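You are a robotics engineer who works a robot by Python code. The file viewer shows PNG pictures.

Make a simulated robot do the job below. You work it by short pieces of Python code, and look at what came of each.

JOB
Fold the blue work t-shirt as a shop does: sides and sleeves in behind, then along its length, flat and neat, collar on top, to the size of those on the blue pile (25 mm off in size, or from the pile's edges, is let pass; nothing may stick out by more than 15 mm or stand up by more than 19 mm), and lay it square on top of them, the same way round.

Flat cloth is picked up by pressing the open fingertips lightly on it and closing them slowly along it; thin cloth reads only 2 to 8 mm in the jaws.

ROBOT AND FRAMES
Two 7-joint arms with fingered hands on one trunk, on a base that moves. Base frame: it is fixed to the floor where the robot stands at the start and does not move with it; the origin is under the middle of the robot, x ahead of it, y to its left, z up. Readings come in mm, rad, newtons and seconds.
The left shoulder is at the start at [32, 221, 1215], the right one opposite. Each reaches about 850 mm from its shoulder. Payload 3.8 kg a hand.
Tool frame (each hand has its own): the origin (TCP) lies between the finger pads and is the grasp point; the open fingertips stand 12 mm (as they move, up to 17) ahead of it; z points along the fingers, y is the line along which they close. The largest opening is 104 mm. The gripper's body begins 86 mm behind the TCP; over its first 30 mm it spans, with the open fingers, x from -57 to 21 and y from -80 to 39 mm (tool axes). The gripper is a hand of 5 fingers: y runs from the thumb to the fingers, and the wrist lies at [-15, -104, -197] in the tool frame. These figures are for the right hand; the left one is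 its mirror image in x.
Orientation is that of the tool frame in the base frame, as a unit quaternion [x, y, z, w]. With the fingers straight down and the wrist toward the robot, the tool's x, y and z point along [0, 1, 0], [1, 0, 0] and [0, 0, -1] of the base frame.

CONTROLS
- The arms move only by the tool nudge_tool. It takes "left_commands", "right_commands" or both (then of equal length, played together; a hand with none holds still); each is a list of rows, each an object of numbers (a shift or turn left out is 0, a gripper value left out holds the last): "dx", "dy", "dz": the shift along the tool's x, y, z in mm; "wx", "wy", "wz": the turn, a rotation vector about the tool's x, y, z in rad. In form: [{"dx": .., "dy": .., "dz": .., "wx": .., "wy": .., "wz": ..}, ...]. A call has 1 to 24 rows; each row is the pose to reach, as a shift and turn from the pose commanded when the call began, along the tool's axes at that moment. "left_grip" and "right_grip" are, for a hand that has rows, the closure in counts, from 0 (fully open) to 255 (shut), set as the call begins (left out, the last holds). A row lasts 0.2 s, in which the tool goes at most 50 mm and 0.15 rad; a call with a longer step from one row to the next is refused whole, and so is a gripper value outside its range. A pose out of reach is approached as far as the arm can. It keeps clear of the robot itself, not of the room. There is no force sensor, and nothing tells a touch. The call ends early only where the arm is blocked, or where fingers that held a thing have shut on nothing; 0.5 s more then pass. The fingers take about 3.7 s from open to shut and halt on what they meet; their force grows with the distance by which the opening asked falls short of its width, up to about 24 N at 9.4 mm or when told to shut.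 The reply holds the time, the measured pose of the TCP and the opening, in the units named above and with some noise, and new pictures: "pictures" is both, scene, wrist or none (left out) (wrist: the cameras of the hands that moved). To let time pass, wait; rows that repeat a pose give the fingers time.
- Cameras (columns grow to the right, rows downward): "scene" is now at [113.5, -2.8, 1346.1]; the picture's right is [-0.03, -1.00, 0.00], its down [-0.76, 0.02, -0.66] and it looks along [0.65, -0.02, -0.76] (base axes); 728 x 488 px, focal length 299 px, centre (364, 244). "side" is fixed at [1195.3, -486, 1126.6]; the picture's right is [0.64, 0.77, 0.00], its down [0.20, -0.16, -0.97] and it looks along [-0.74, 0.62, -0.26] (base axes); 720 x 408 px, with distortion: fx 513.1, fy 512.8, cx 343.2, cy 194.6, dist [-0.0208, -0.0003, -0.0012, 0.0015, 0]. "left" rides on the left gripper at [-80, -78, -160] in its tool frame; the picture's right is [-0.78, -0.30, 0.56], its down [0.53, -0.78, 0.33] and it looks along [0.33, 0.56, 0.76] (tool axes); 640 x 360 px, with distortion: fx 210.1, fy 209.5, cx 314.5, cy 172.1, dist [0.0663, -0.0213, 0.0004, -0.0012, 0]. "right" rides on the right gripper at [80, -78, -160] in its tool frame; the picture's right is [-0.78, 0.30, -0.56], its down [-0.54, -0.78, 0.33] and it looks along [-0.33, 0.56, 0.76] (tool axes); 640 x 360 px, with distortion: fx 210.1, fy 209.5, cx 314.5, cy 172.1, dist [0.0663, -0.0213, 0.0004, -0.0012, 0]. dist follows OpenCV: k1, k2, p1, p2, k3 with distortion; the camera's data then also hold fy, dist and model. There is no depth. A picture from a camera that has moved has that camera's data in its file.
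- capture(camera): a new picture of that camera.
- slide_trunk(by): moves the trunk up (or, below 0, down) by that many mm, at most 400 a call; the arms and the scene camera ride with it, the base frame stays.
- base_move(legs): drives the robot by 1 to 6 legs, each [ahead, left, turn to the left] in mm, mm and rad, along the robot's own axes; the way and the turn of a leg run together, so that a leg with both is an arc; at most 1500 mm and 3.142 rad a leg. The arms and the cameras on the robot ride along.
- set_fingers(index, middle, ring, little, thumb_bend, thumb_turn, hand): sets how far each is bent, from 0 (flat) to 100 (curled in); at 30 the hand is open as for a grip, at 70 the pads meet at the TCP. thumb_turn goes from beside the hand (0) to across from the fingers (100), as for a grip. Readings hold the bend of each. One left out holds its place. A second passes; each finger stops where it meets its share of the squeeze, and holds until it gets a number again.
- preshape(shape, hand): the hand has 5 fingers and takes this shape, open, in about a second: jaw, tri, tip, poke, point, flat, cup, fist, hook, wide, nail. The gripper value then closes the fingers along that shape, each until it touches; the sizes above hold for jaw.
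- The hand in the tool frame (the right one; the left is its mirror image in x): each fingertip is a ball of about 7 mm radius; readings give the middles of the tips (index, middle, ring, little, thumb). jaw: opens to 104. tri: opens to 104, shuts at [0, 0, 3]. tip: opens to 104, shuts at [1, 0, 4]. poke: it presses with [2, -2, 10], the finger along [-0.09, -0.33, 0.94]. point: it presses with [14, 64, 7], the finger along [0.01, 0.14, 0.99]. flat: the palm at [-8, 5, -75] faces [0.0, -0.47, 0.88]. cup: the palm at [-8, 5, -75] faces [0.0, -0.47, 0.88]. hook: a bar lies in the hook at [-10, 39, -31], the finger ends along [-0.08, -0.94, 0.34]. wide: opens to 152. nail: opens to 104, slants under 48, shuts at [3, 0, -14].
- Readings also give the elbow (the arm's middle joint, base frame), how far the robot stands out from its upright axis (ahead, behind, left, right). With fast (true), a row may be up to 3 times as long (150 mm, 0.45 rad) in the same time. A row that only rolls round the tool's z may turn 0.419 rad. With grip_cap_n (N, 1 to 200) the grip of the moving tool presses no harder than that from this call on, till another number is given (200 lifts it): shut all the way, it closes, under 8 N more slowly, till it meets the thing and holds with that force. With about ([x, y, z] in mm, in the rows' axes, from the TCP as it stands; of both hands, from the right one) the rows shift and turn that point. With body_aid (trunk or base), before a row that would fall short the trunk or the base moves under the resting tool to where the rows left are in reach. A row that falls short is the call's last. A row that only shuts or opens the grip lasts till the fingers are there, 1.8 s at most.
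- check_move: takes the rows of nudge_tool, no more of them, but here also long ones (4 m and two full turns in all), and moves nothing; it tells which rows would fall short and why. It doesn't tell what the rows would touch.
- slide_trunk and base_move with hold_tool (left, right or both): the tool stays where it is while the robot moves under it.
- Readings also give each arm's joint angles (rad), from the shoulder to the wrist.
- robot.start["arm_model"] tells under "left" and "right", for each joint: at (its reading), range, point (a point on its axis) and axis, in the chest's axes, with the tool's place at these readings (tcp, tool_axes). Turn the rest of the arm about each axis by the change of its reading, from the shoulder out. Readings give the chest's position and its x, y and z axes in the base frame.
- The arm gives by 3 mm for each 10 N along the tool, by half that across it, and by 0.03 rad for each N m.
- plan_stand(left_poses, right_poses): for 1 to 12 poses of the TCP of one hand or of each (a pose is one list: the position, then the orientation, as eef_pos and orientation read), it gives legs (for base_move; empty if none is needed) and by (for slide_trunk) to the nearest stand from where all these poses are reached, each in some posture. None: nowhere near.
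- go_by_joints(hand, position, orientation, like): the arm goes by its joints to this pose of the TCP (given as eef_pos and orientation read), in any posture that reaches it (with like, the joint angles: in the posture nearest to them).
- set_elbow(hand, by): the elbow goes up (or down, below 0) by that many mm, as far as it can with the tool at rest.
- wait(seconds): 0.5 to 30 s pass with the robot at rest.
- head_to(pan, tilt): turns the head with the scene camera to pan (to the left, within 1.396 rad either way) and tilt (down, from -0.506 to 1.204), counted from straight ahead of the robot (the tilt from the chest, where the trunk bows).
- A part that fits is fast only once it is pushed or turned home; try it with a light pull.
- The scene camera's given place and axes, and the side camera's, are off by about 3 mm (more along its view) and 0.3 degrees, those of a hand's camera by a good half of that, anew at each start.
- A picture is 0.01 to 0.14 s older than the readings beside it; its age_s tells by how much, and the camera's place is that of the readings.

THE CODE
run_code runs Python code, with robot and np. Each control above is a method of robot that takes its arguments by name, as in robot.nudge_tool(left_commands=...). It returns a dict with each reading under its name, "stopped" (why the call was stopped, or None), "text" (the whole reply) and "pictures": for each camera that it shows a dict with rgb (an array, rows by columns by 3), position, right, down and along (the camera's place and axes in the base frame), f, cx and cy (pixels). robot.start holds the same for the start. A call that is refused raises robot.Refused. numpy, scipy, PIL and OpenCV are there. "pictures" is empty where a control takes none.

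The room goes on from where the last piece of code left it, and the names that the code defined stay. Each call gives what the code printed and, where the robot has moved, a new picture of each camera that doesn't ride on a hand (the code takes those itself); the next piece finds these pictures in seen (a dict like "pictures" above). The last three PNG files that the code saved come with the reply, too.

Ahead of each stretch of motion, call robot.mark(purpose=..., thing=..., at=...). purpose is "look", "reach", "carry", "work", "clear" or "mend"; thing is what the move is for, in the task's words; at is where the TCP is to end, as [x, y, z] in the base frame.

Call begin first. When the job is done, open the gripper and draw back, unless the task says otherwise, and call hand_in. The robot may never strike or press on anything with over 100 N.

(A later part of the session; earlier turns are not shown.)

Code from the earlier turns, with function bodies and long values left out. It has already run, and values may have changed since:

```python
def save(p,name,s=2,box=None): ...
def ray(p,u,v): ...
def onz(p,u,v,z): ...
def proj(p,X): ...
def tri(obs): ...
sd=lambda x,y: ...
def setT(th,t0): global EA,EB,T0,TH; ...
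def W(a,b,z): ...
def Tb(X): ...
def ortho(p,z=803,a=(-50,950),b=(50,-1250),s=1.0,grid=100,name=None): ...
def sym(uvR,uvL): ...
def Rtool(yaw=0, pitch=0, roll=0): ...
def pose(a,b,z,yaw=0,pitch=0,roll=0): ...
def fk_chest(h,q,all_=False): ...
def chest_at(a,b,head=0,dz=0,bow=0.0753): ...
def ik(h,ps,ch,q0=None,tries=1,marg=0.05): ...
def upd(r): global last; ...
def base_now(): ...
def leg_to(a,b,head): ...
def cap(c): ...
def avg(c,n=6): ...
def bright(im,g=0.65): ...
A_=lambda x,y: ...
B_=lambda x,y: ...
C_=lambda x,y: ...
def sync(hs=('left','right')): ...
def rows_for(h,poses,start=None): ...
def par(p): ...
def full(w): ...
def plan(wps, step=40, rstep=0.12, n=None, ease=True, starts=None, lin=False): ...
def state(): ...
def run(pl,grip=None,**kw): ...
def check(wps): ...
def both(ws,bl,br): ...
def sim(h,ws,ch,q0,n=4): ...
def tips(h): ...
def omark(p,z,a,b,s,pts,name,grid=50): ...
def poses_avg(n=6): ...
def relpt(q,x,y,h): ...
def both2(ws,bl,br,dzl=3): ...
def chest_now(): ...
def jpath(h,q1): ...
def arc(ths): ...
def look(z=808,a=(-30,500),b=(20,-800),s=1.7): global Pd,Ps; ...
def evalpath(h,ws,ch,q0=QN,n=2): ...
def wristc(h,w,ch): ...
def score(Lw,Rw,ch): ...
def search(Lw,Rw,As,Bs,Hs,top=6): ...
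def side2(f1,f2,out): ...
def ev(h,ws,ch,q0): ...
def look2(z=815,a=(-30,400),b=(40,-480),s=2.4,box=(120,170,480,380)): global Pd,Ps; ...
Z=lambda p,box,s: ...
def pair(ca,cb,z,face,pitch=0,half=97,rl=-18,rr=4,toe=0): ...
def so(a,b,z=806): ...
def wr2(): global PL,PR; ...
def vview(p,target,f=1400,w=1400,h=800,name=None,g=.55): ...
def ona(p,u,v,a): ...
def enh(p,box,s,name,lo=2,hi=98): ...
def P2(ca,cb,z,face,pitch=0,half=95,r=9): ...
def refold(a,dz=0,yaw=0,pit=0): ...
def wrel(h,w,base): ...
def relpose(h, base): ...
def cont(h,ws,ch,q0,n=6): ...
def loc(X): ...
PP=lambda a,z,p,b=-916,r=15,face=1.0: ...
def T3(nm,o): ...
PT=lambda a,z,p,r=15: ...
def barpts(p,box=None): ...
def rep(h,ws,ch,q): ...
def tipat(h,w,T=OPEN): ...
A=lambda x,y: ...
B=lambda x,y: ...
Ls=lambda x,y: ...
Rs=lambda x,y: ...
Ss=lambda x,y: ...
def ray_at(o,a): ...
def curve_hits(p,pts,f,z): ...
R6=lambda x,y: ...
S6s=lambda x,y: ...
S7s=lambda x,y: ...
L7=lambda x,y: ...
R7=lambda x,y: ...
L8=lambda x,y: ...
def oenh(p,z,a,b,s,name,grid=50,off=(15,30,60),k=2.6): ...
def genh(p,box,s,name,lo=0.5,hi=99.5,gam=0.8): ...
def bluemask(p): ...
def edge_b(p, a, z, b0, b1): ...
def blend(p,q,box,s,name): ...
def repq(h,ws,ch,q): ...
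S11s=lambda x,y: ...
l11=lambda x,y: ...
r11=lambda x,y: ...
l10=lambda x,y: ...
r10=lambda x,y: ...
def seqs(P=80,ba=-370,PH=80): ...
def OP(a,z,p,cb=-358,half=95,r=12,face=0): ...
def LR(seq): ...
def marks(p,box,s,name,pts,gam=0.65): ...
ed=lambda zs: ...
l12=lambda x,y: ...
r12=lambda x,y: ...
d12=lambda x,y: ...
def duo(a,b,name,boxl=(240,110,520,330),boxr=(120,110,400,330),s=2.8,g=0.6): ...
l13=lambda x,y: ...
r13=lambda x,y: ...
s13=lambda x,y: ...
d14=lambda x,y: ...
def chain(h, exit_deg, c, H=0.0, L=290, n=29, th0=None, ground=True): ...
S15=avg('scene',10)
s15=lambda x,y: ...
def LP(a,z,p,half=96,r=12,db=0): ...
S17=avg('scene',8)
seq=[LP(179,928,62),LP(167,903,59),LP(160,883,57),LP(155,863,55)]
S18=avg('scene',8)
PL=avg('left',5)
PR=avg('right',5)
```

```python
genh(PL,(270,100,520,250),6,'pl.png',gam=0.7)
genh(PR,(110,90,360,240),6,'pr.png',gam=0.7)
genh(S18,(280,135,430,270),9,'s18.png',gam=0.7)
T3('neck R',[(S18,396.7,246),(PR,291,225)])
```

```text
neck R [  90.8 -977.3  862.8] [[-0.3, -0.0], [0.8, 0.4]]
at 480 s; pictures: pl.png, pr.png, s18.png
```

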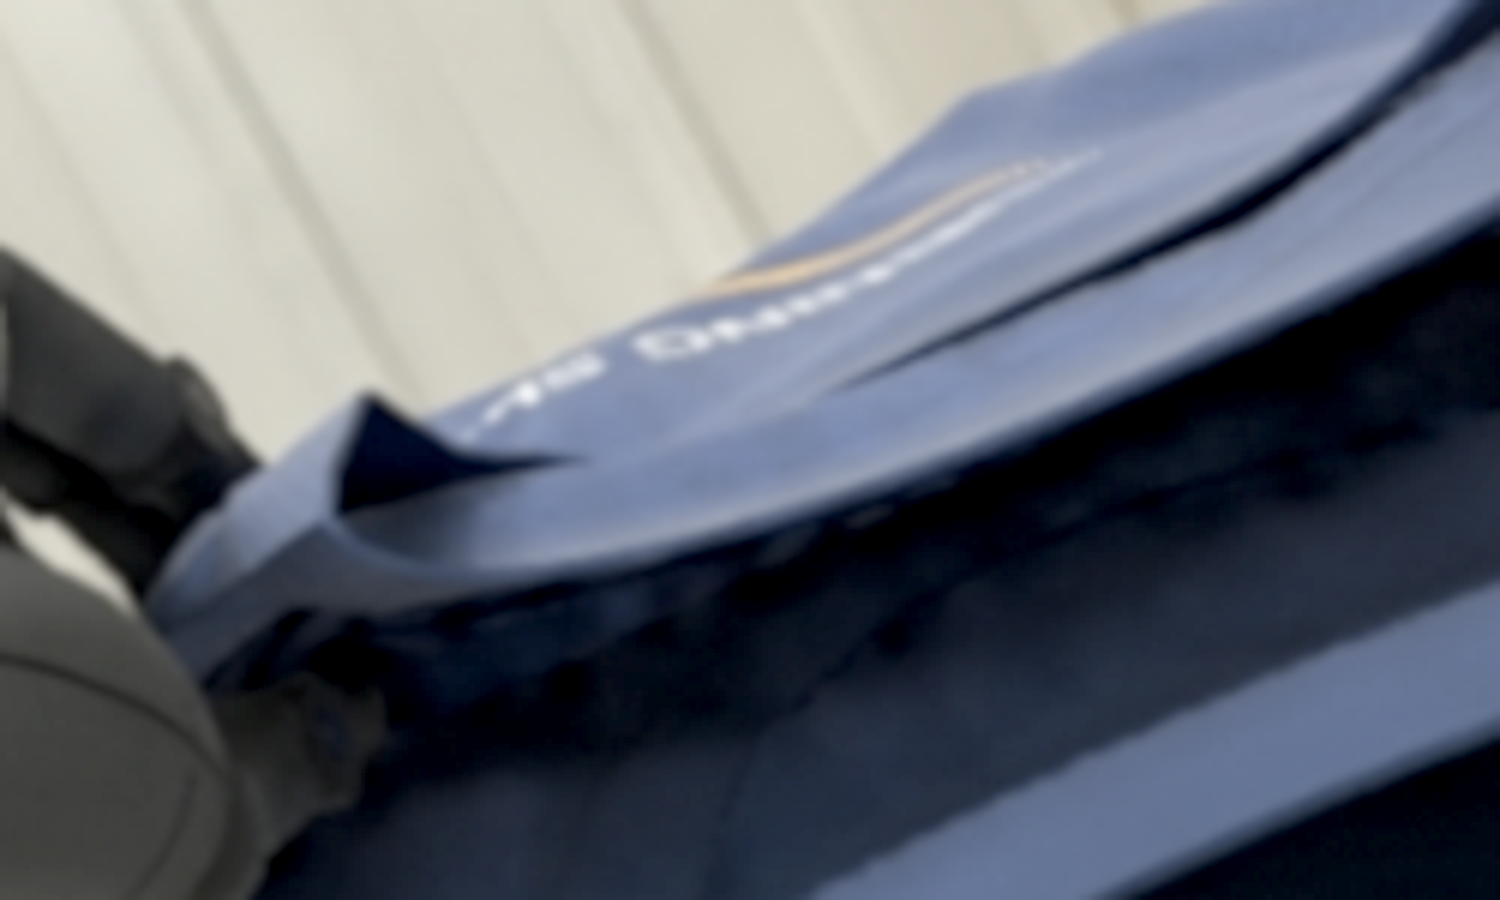

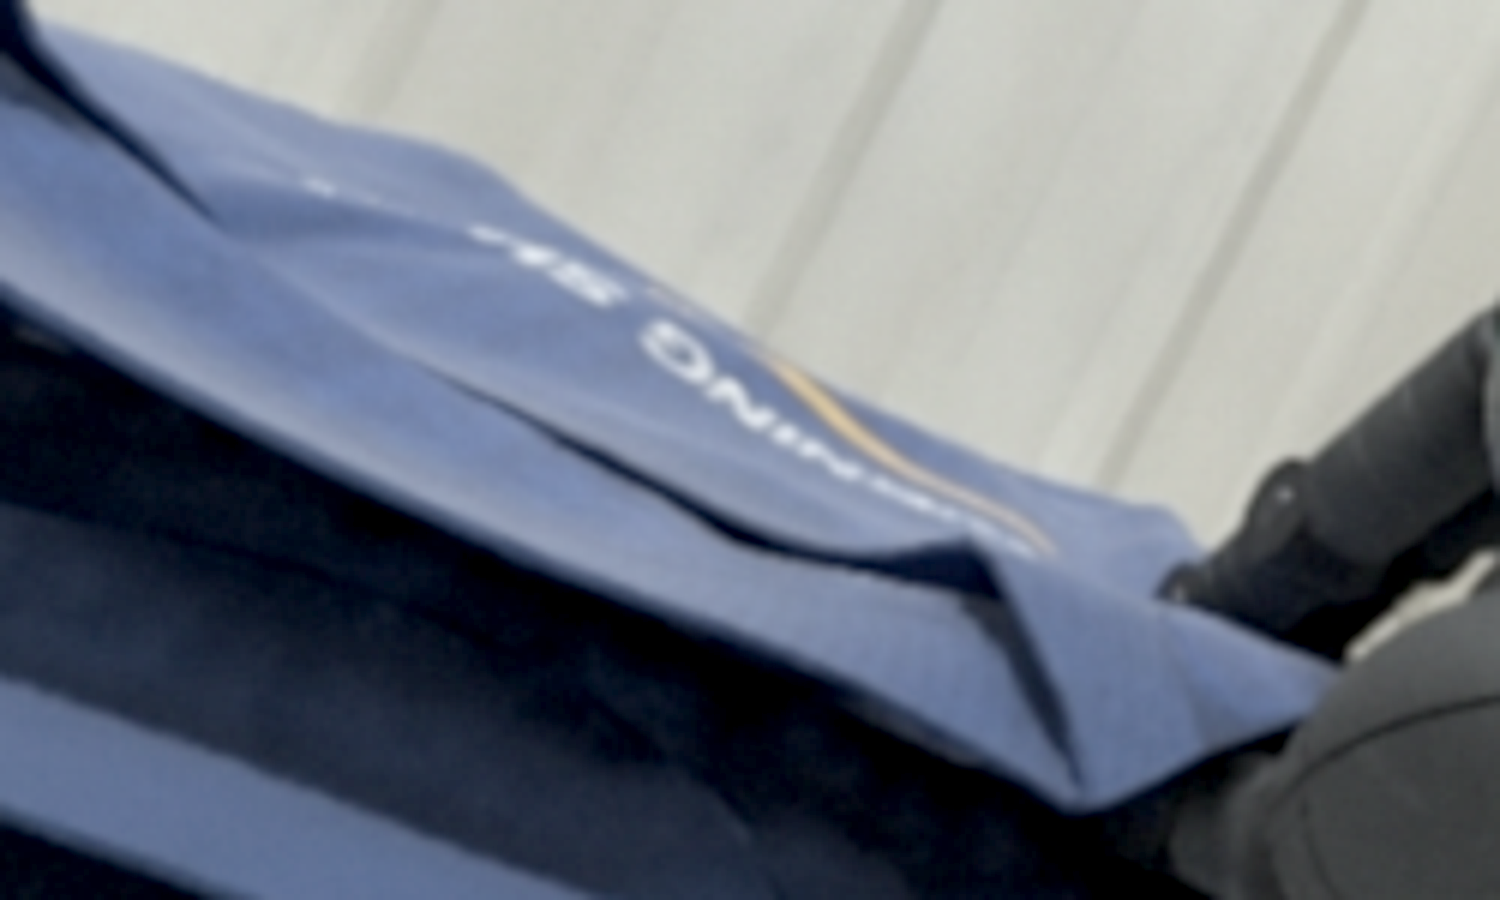

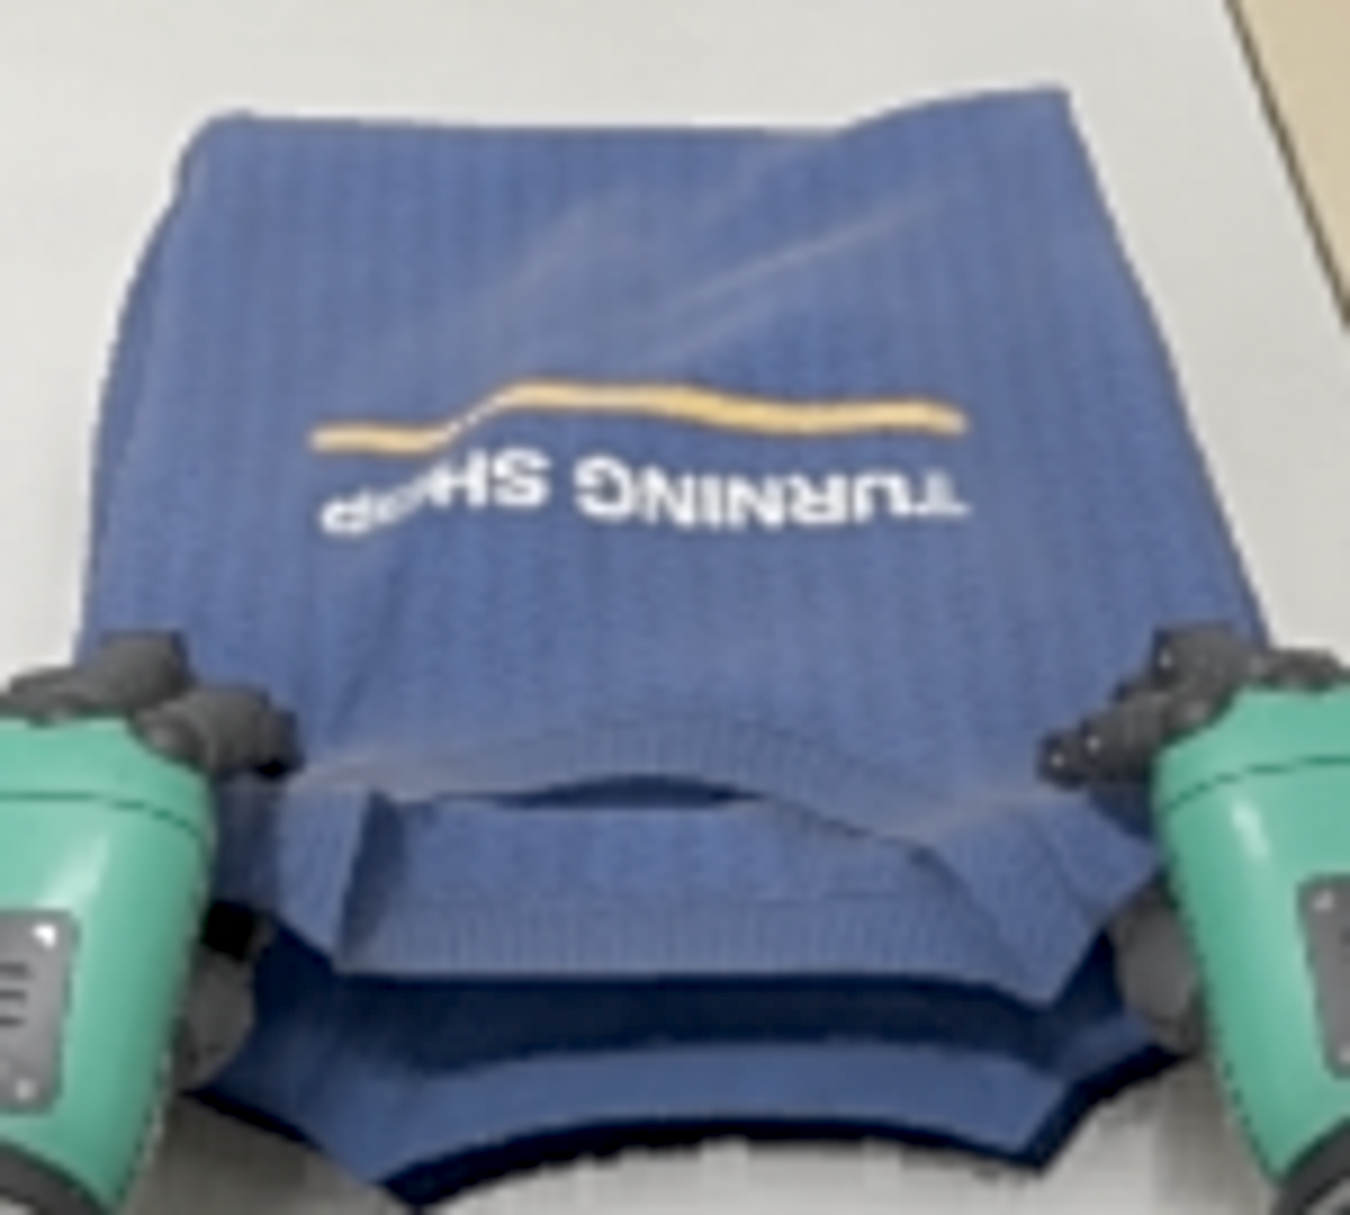

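```python
def sc(x,y,box,s): return (box[0]+x/s-0.5,box[1]+y/s-0.5)
s_=lambda x,y:(S18,)+sc(x,y,(280,135),9)
l_=lambda x,y:(PL,)+sc(x,y,(270,100),6)
r_=lambda x,y:(PR,)+sc(x,y,(110,90),6)
T3('G',[s_(610,490),l_(680,345),r_(675,350)])
T3('S',[s_(520,478),l_(575,372),r_(590,285)])
T3('H',[s_(455,480),l_(515,400),r_(520,250)])
T3('P',[s_(345,520),r_(320,186)])
T3('stripe R',[s_(960,420),l_(1050,162),r_(1052,550)])
T3('farR',[s_(1065,92),l_(970,92),r_(1165,508)])
T3('farL',[s_(225,117),r_(470,158)])
T3('neckL',[s_(340,965),l_(338,520)])
T3('collar peak L',[s_(372,790),l_(368,395)])
T3('collar peak R',[s_(925,848),r_(970,540)])
```

```text
G [ 252.3 -893.9  872.9] [[1.3, 1.1], [-3.7, 2.6], [3.2, -1.1]]
S [ 255.1 -872.6  877.1] [[1.6, 0.8], [-3.0, 2.8], [2.6, -1.5]]
H [ 255.9 -857.7  877.3] [[2.2, 0.6], [-3.4, 3.2], [2.3, -1.8]]
P [ 254.3 -823.4  868.9] [[-0.6, 0.4], [1.8, 0.2]]
stripe R [ 275.6 -985.4  868.7] [[1.2, 1.5], [-4.0, 3.6], [3.0, -2.1]]
farR [  393.  -1029.8   886.8] [[0.8, 1.7], [-3.9, 3.7], [3.6, -1.5]]
farL [ 415.  -787.6  880.5] [[-1.4, 0.9], [2.7, 0.5]]
neckL [  93.2 -829.3  888.9] [[1.2, -0.1], [-3.6, 1.6]]
collar peak L [ 133.9 -836.6  897.6] [[1.1, -0.0], [-2.5, 1.0]]
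collar peak R [ 125.  -954.4  877.7] [[0.5, -0.1], [-1.4, -0.5]]
at 480 s; pictures: none, as the robot has not moved
```

```python
print(Tb(PL['position']),Tb(PR['position']),Tb(S18['position']))
K=[((765,b,800),(255,0,0)) for b in range(-1100,0,100)]+[((a,-1115,800),(255,0,0)) for a in range(0,766,85)]+[((88,-827.5,832),(0,255,0)),((84,-975.5,832),(0,255,0)),((130,-762,832),(0,255,0)),((118,-1037,832),(0,255,0))]
marks(PL,(0,0,640,360),2.6,'ml.png',K)
marks(PR,(0,0,640,360),2.6,'mr.png',K)
```

```text
[ -27.28101237 -842.82026338  900.4       ] [ -33.26263053 -946.33837892  899.3       ] [-268.54379946 -879.56434544 1314.4       ]
at 480 s; pictures: ml.png, mr.png
```

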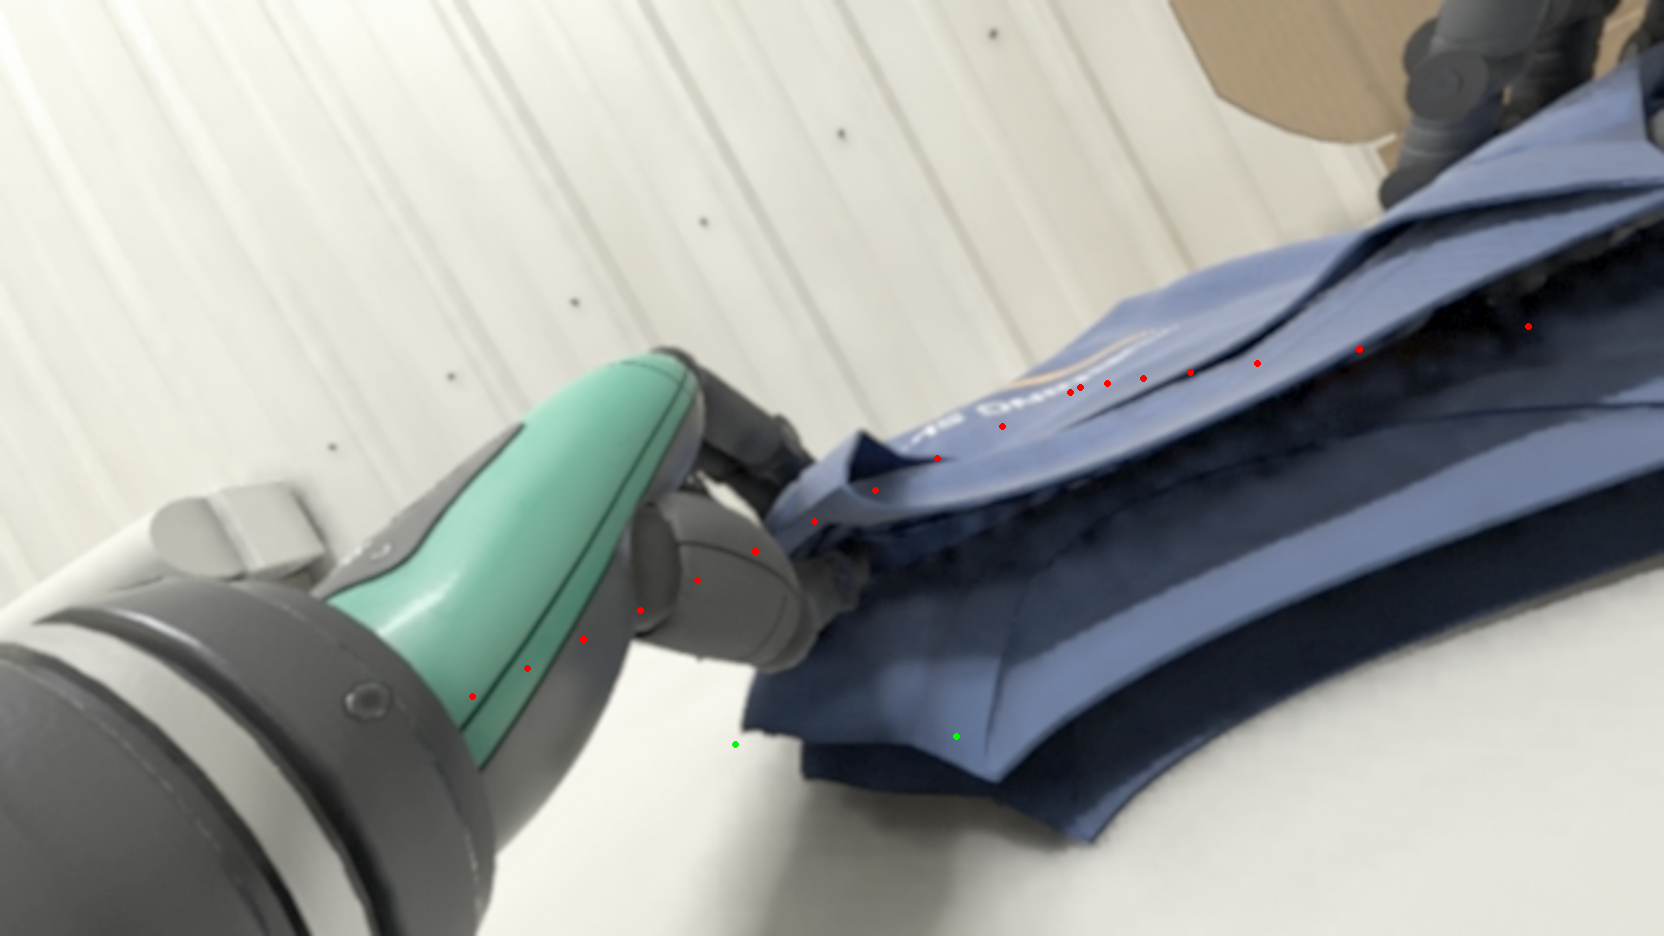

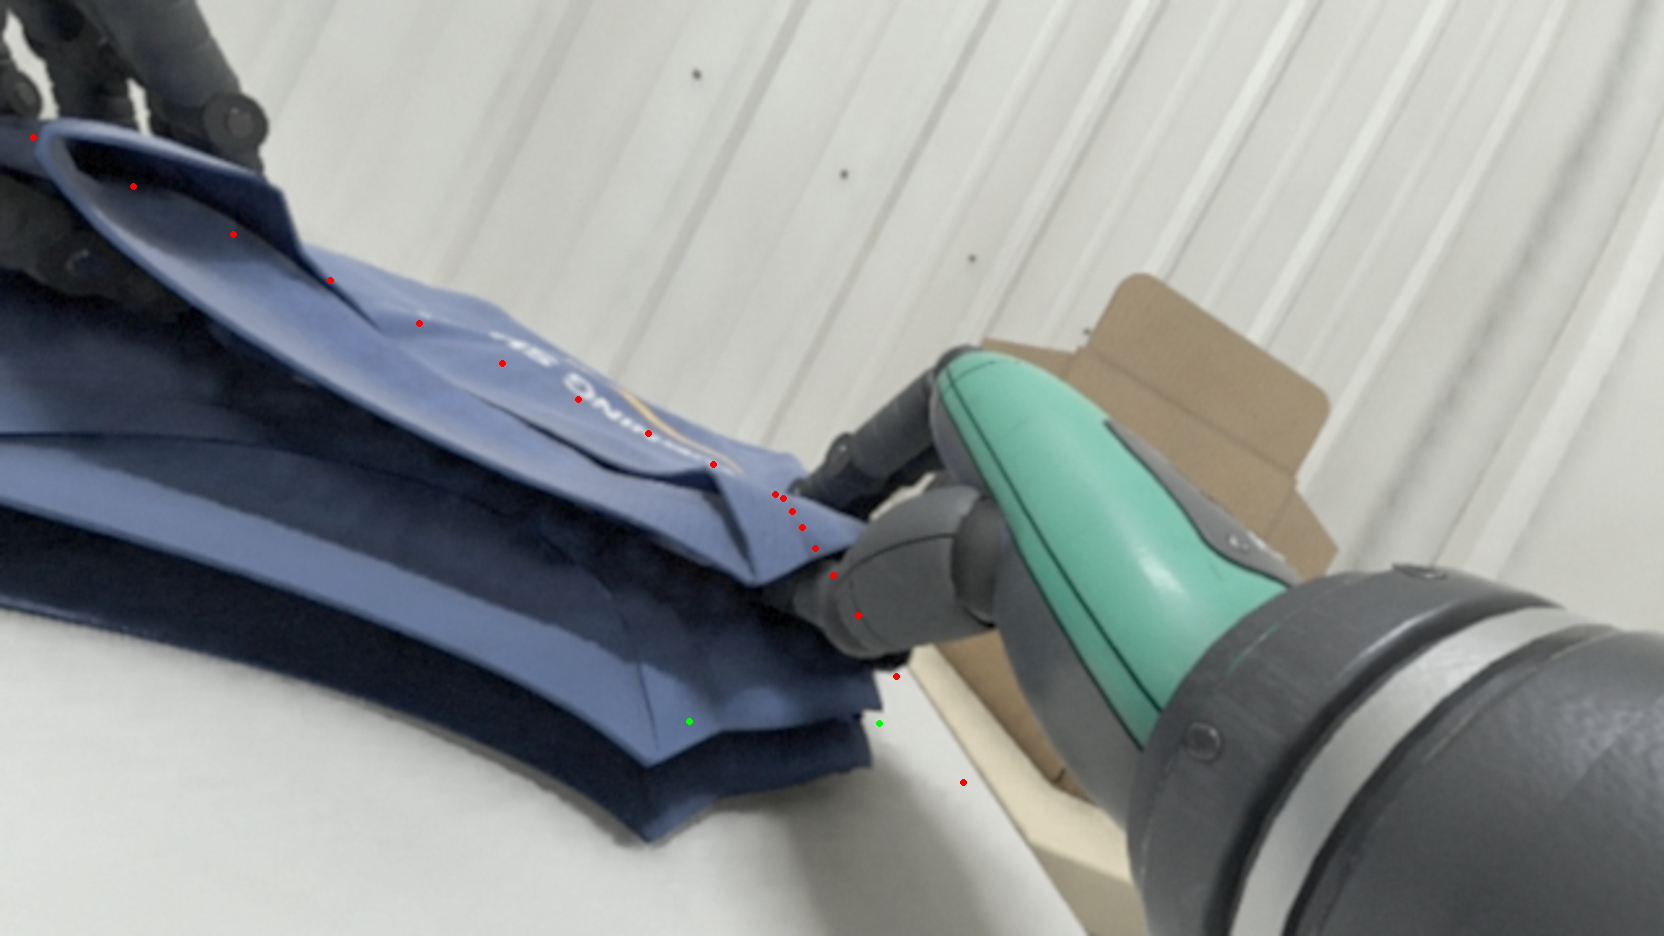

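```python
robot.mark(purpose='work',thing='folded blue t-shirt (ease out the wrinkle)',at=[float(x) for x in W(153,-911,862)])
r=run(plan(LR([LP(153,862,55,db=-7)]),n=3))
state()
PL0,PR0=PL,PR
S19=avg('scene',8); PL=avg('left',5); PR=avg('right',5)
genh(S19,(280,135,430,270),9,'s19.png',gam=0.7)
duo(PL,PR,'d19.png',boxl=(270,100,520,250),boxr=(110,90,360,240),s=3.6)
```

```text
left meas [ 158.1 -815.3  863.6   -3.7   55.   -11.4] cmd [ 158.  -815.1  862.    -3.    55.   -12. ] gap 3.5 q [ 0.32  0.64 -0.9   1.83  1.94  0.72 -1.24] elbow [-260. -499.  948.]
right meas [  146.9 -1006.4   863.5    -2.9    55.     12.1] cmd [  148.  -1006.9   862.     -3.     55.     12. ] gap 0.0 q [ 0.47  0.78 -1.09  1.85 -1.15 -0.82  2.04] elbow [ -282. -1286.   981.]
base [-389.1 -869.    -3.3] chest z 1189.2 clock 481.0
at 487 s; pictures: scene, side, s19.png, d19.png
```

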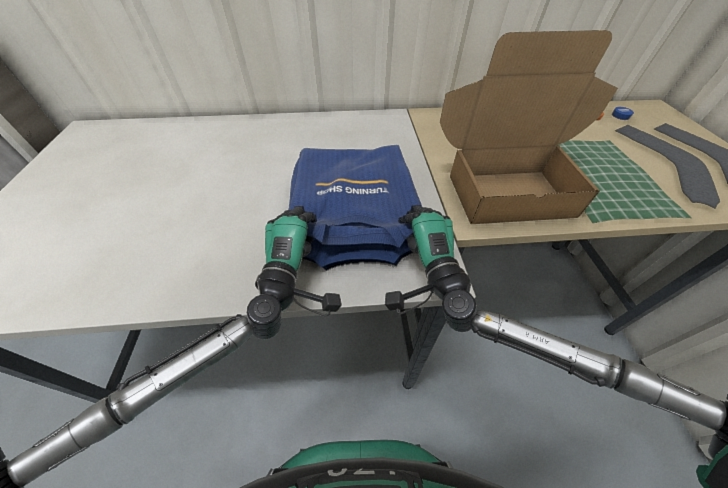

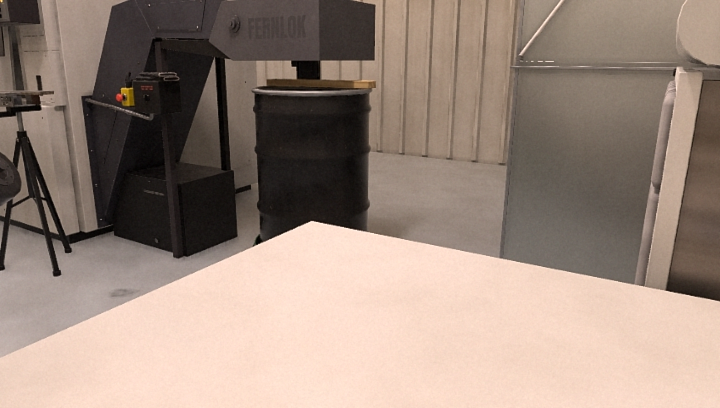

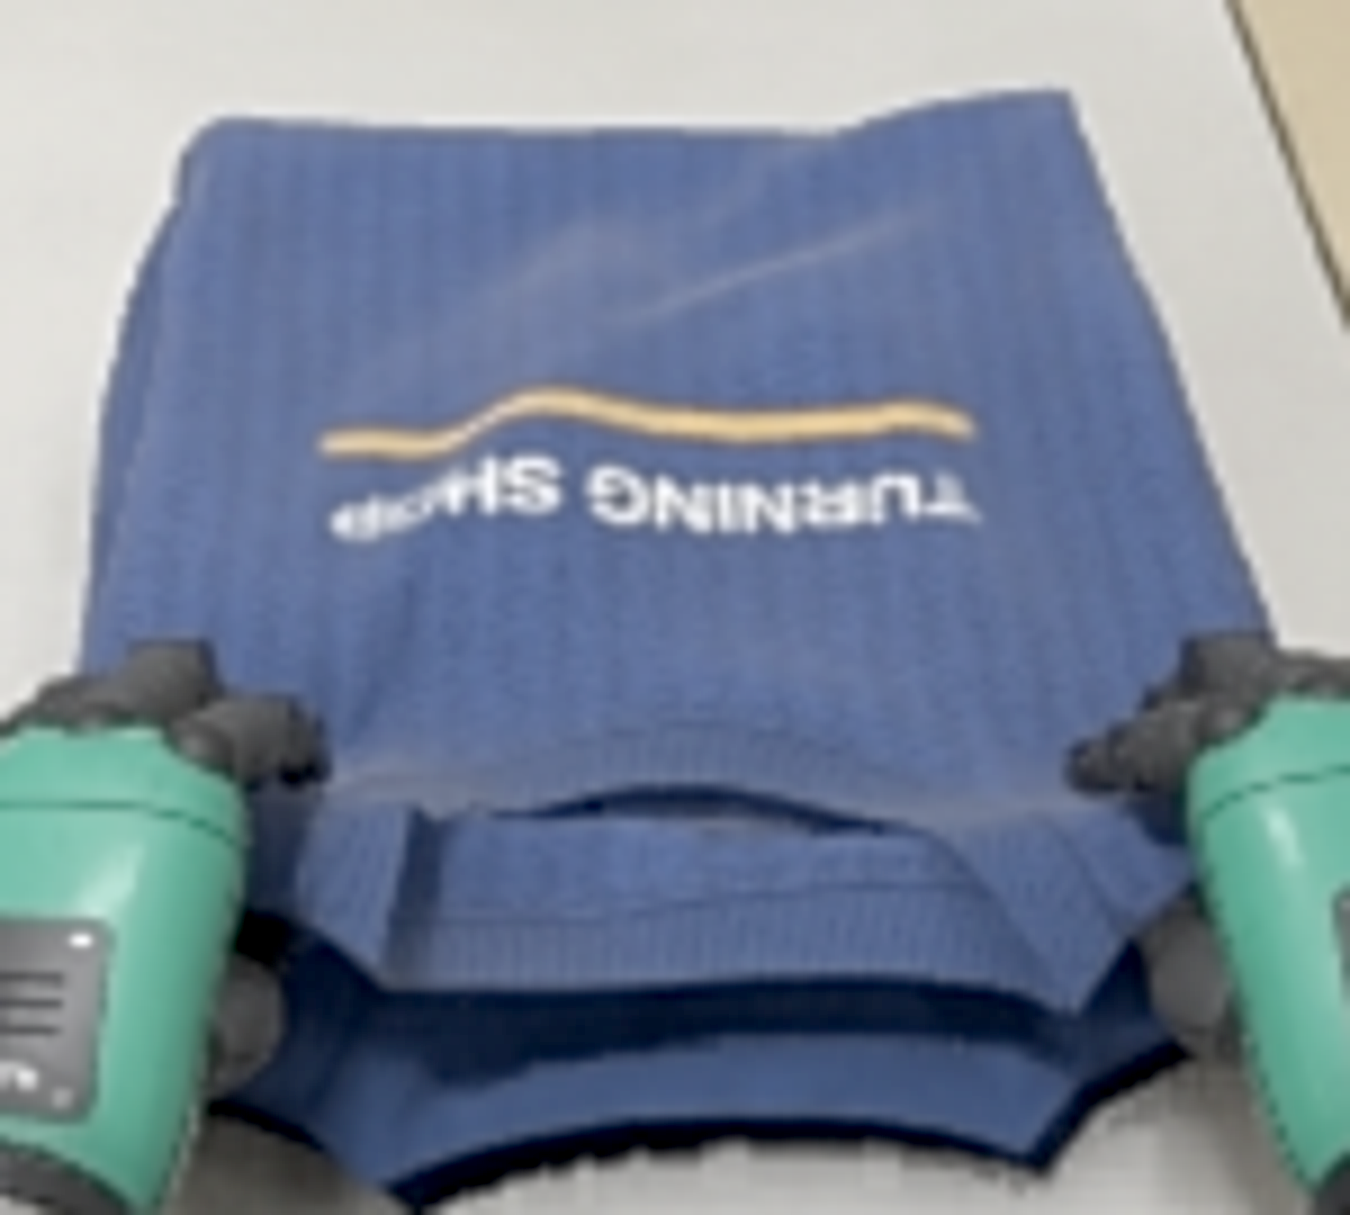

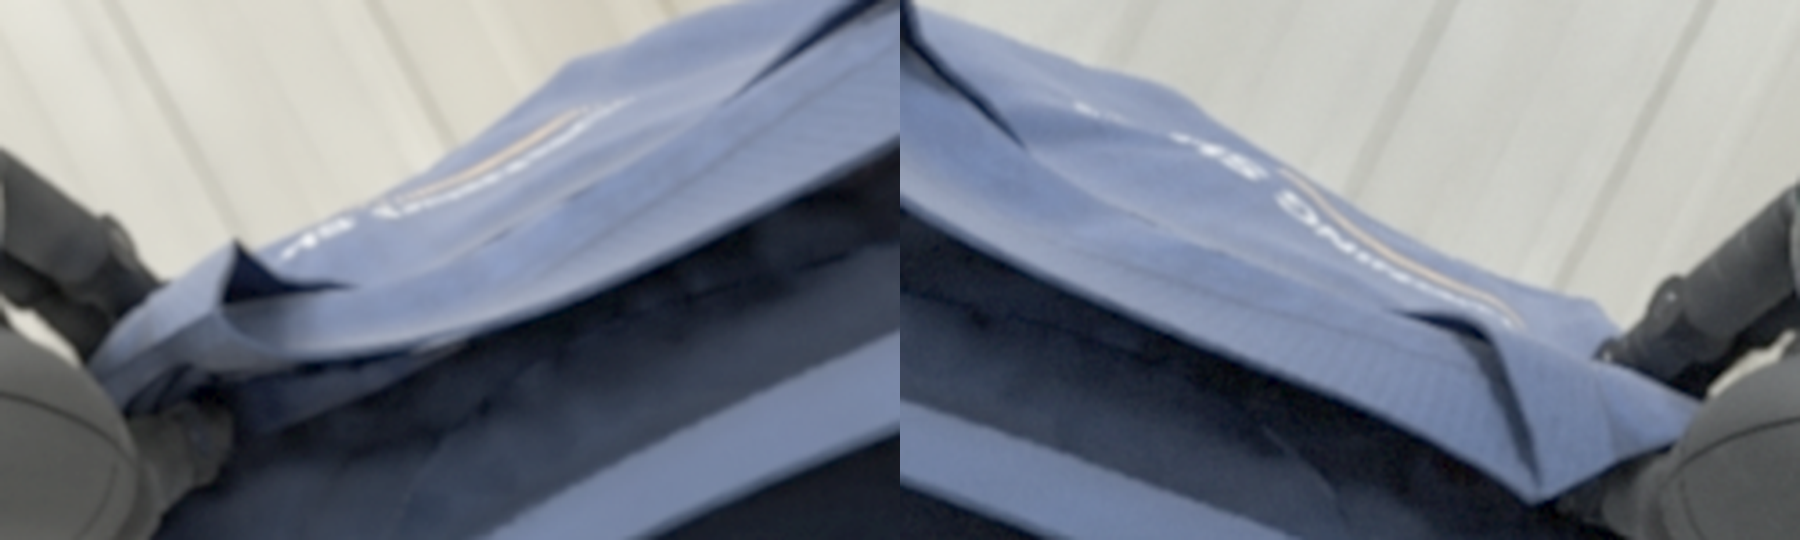

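```python
for a in (220,260,300,340,380,400,420):
    print(a,'L',[np.round(edge_b(S19,a,z,-700,-820),0) for z in (845,860)],'R',[np.round(edge_b(S19,a,z,-1090,-990),0) for z in (845,860)],' pile L',np.round(edge_b(S15,a,830,-700,-820),0),'R',np.round(edge_b(S15,a,830,-1090,-990),0))
oenh(S19,860,(60,480),(-720,-1090),2.6,'o19.png')
```

```text
220 L [np.float64(-742.0), np.float64(-760.0)] R [np.float64(-1056.0), np.float64(-1050.0)]  pile L -762.0 R -1041.0
260 L [np.float64(-756.0), np.float64(-760.0)] R [np.float64(-1054.0), np.float64(-1048.0)]  pile L -764.0 R -1040.0
300 L [np.float64(-755.0), np.float64(-760.0)] R [np.float64(-1052.0), np.float64(-1046.0)]  pile L -768.0 R -1038.0
340 L [np.float64(-755.0), np.float64(-762.0)] R [np.float64(-1052.0), np.float64(-1045.0)]  pile L -771.0 R -1038.0
380 L [np.float64(-759.0), np.float64(-766.0)] R [np.float64(-1048.0), np.float64(-1042.0)]  pile L -772.0 R -1040.0
400 L [np.float64(-762.0), np.float64(-771.0)] R [np.float64(-1047.0), np.float64(-1040.0)]  pile L -772.0 R -1042.0
420 L [np.float64(-767.0), np.float64(-774.0)] R [np.float64(-1046.0), np.float64(-1040.0)]  pile L -772.0 R -1043.0
at 487 s; pictures: o19.png
```

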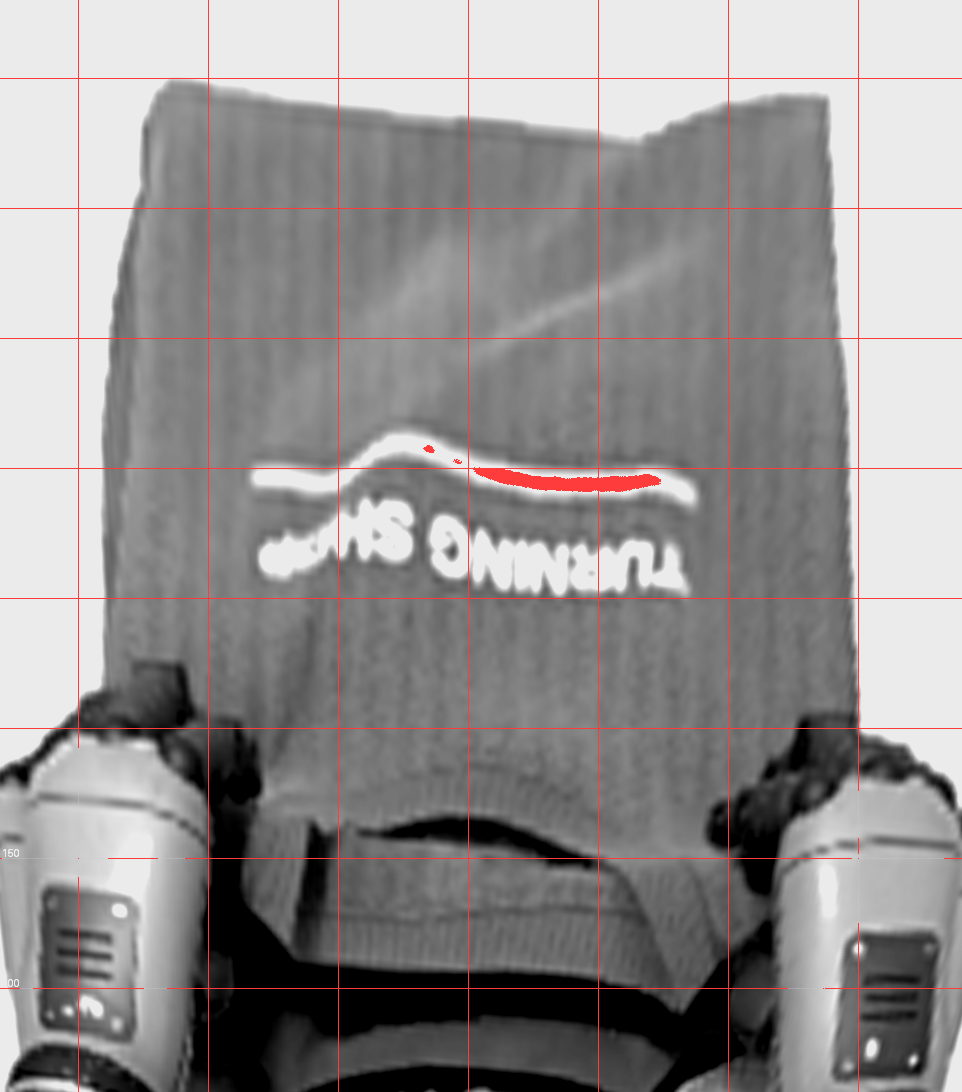

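```python
seq=[LP(150,871,55,db=-5),LP(110,873,55,db=-5),LP(66,877,55,db=-5)]
check(LR(seq))
```

```text
every row is in reach
left fingertips at the last pose, as now bent (base frame): [[697.0, -629.0, 885.0], [693.0, -614.0, 881.0], [686.0, -597.0, 878.0], [675.0, -584.0, 883.0], [683.0, -628.0, 870.0]]
right fingertips at the last pose, as now bent (base frame): [[738.0, -801.0, 879.0], [746.0, -818.0, 877.0], [749.0, -835.0, 875.0], [746.0, -855.0, 880.0], [731.0, -812.0, 864.0]]
at 487 s; pictures: scene, side
```

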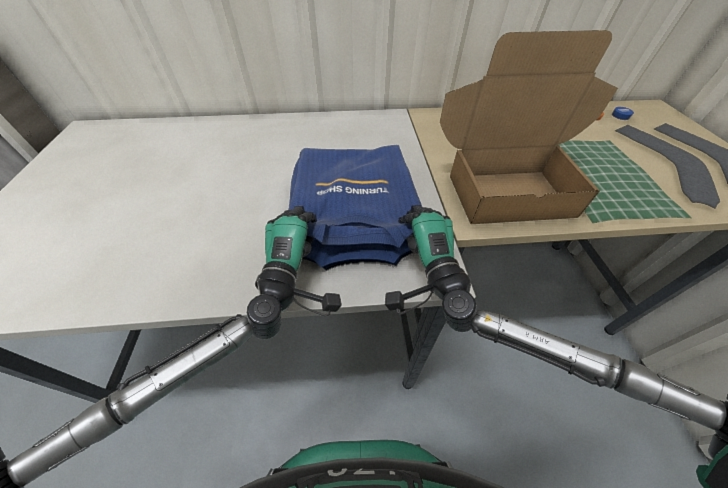

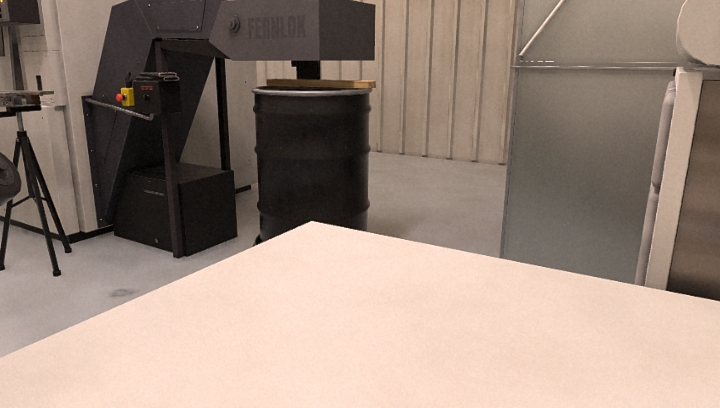

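```python
robot.mark(purpose='clear',thing='folded blue t-shirt',at=[float(x) for x in W(66,-905,877)])
r=run(plan(LR([LP(151,871,55,db=-5)]),n=6,ease=False),grip=180)
state()
if not r.get('stopped') or True:
    g=[r.get(k) for k in r if 'open' in k or 'gap' in k]; print(g)
PLa=avg('left',3); PRa=avg('right',3)
duo(PLa,PRa,'d20.png',boxl=(160,60,600,360),boxr=(40,60,480,360),s=2)
```

```text
left meas [ 155.3 -814.   873.2   -3.5   54.9  -11.8] cmd [ 156. -813.  871.   -3.   55.  -12.] gap 29.6 q [ 0.31  0.66 -0.89  1.88  1.99  0.72 -1.27] elbow [-261. -493.  950.]
right meas [  145.9 -1006.1   871.     -3.     54.8    12.1] cmd [  146.  -1004.8   871.     -3.     55.     12. ] gap 29.6 q [ 0.47  0.79 -1.08  1.88 -1.12 -0.82  2.01] elbow [ -283. -1288.   982.]
base [-389.1 -869.1   -3.3] chest z 1189.2 clock 489.1
[29.6, 29.6]
at 490 s; pictures: scene, side, d20.png
```

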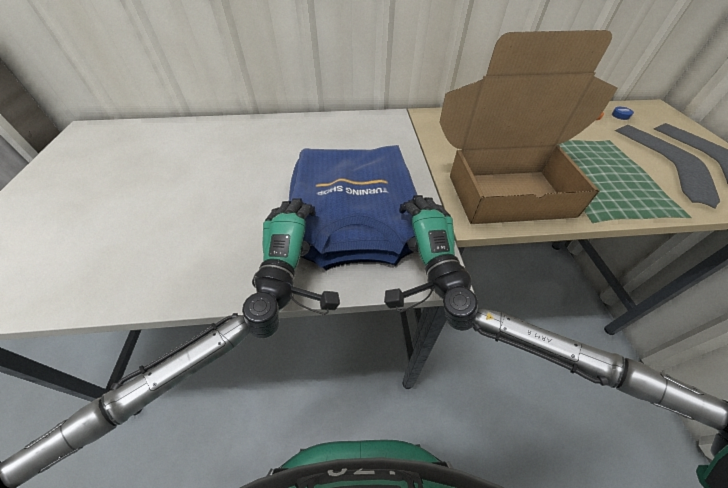

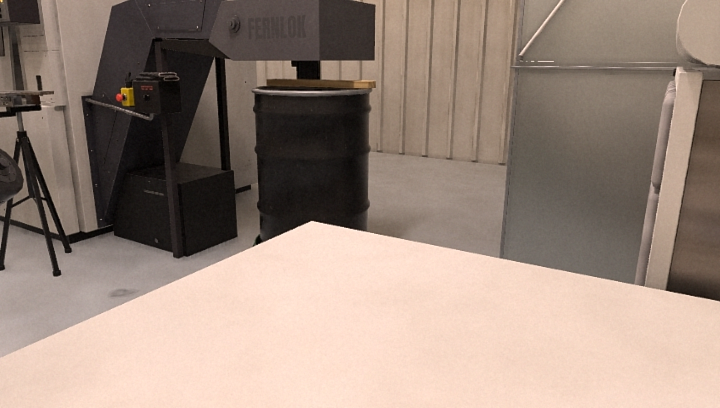

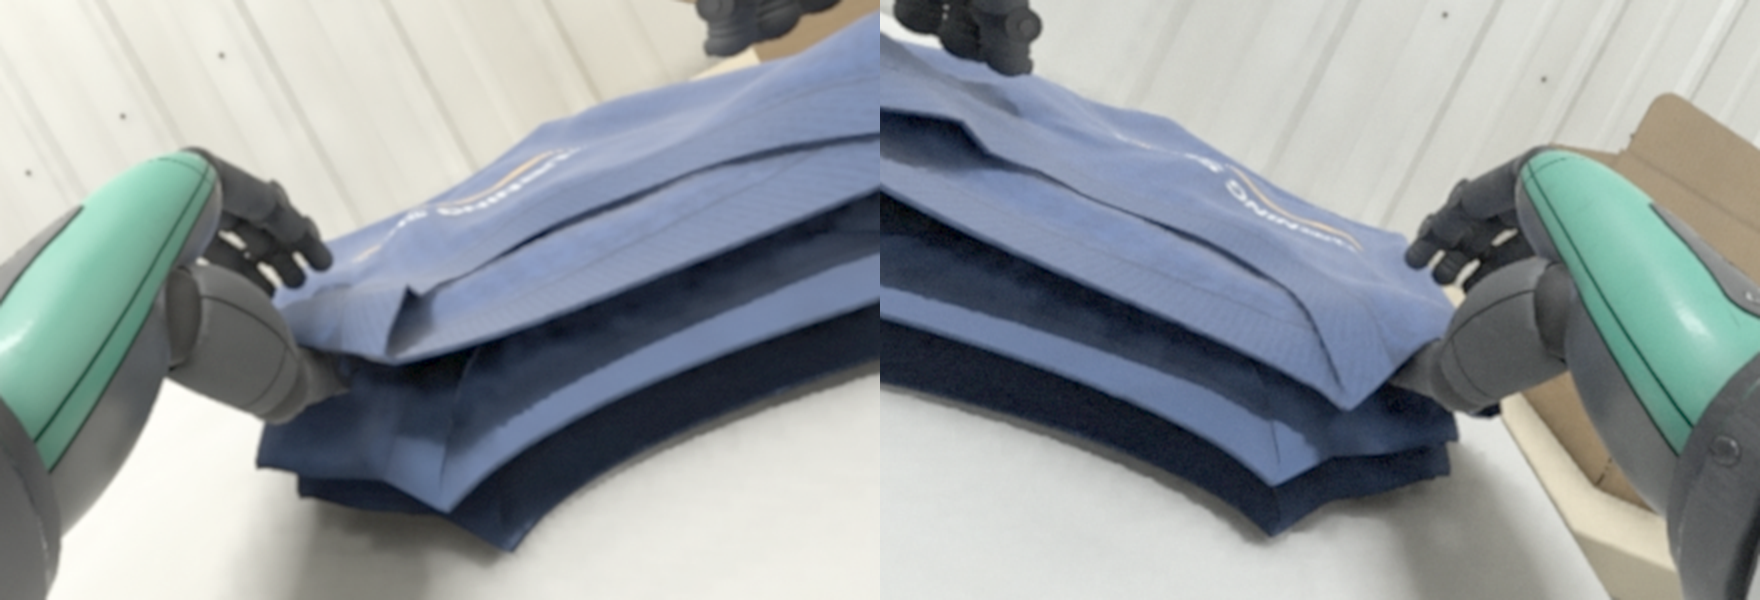

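```python
r=run(plan(LR(seq[1:]),step=16))
state()
S20=avg('scene',10); PL=avg('left',6); PR=avg('right',6)
genh(S20,(275,135,435,285),8,'s20.png',gam=0.7)
genh(PL,(280,70,640,330),4.4,'pl.png',gam=0.65)
genh(PR,(0,60,360,320),4.4,'pr.png',gam=0.65)
```

```text
left meas [  70.9 -809.9  877.9   -3.5   54.7  -11.6] cmd [  71.  -808.6  877.    -3.    55.   -12. ] gap 30.4 q [ 0.13  0.79 -0.93  2.11  1.9   0.87 -1.28] elbow [-305. -463.  964.]
right meas [   60.8 -1000.8   876.5    -3.     54.8    12.1] cmd [   61.  -1000.3   877.     -3.     55.     12. ] gap 29.6 q [ 0.32  0.93 -1.13  2.12 -1.2  -0.98  1.99] elbow [ -324. -1313.   996.]
base [-389.1 -869.1   -3.3] chest z 1189.5 clock 491.9
at 492 s; pictures: scene, side, s20.png, pl.png, pr.png
```

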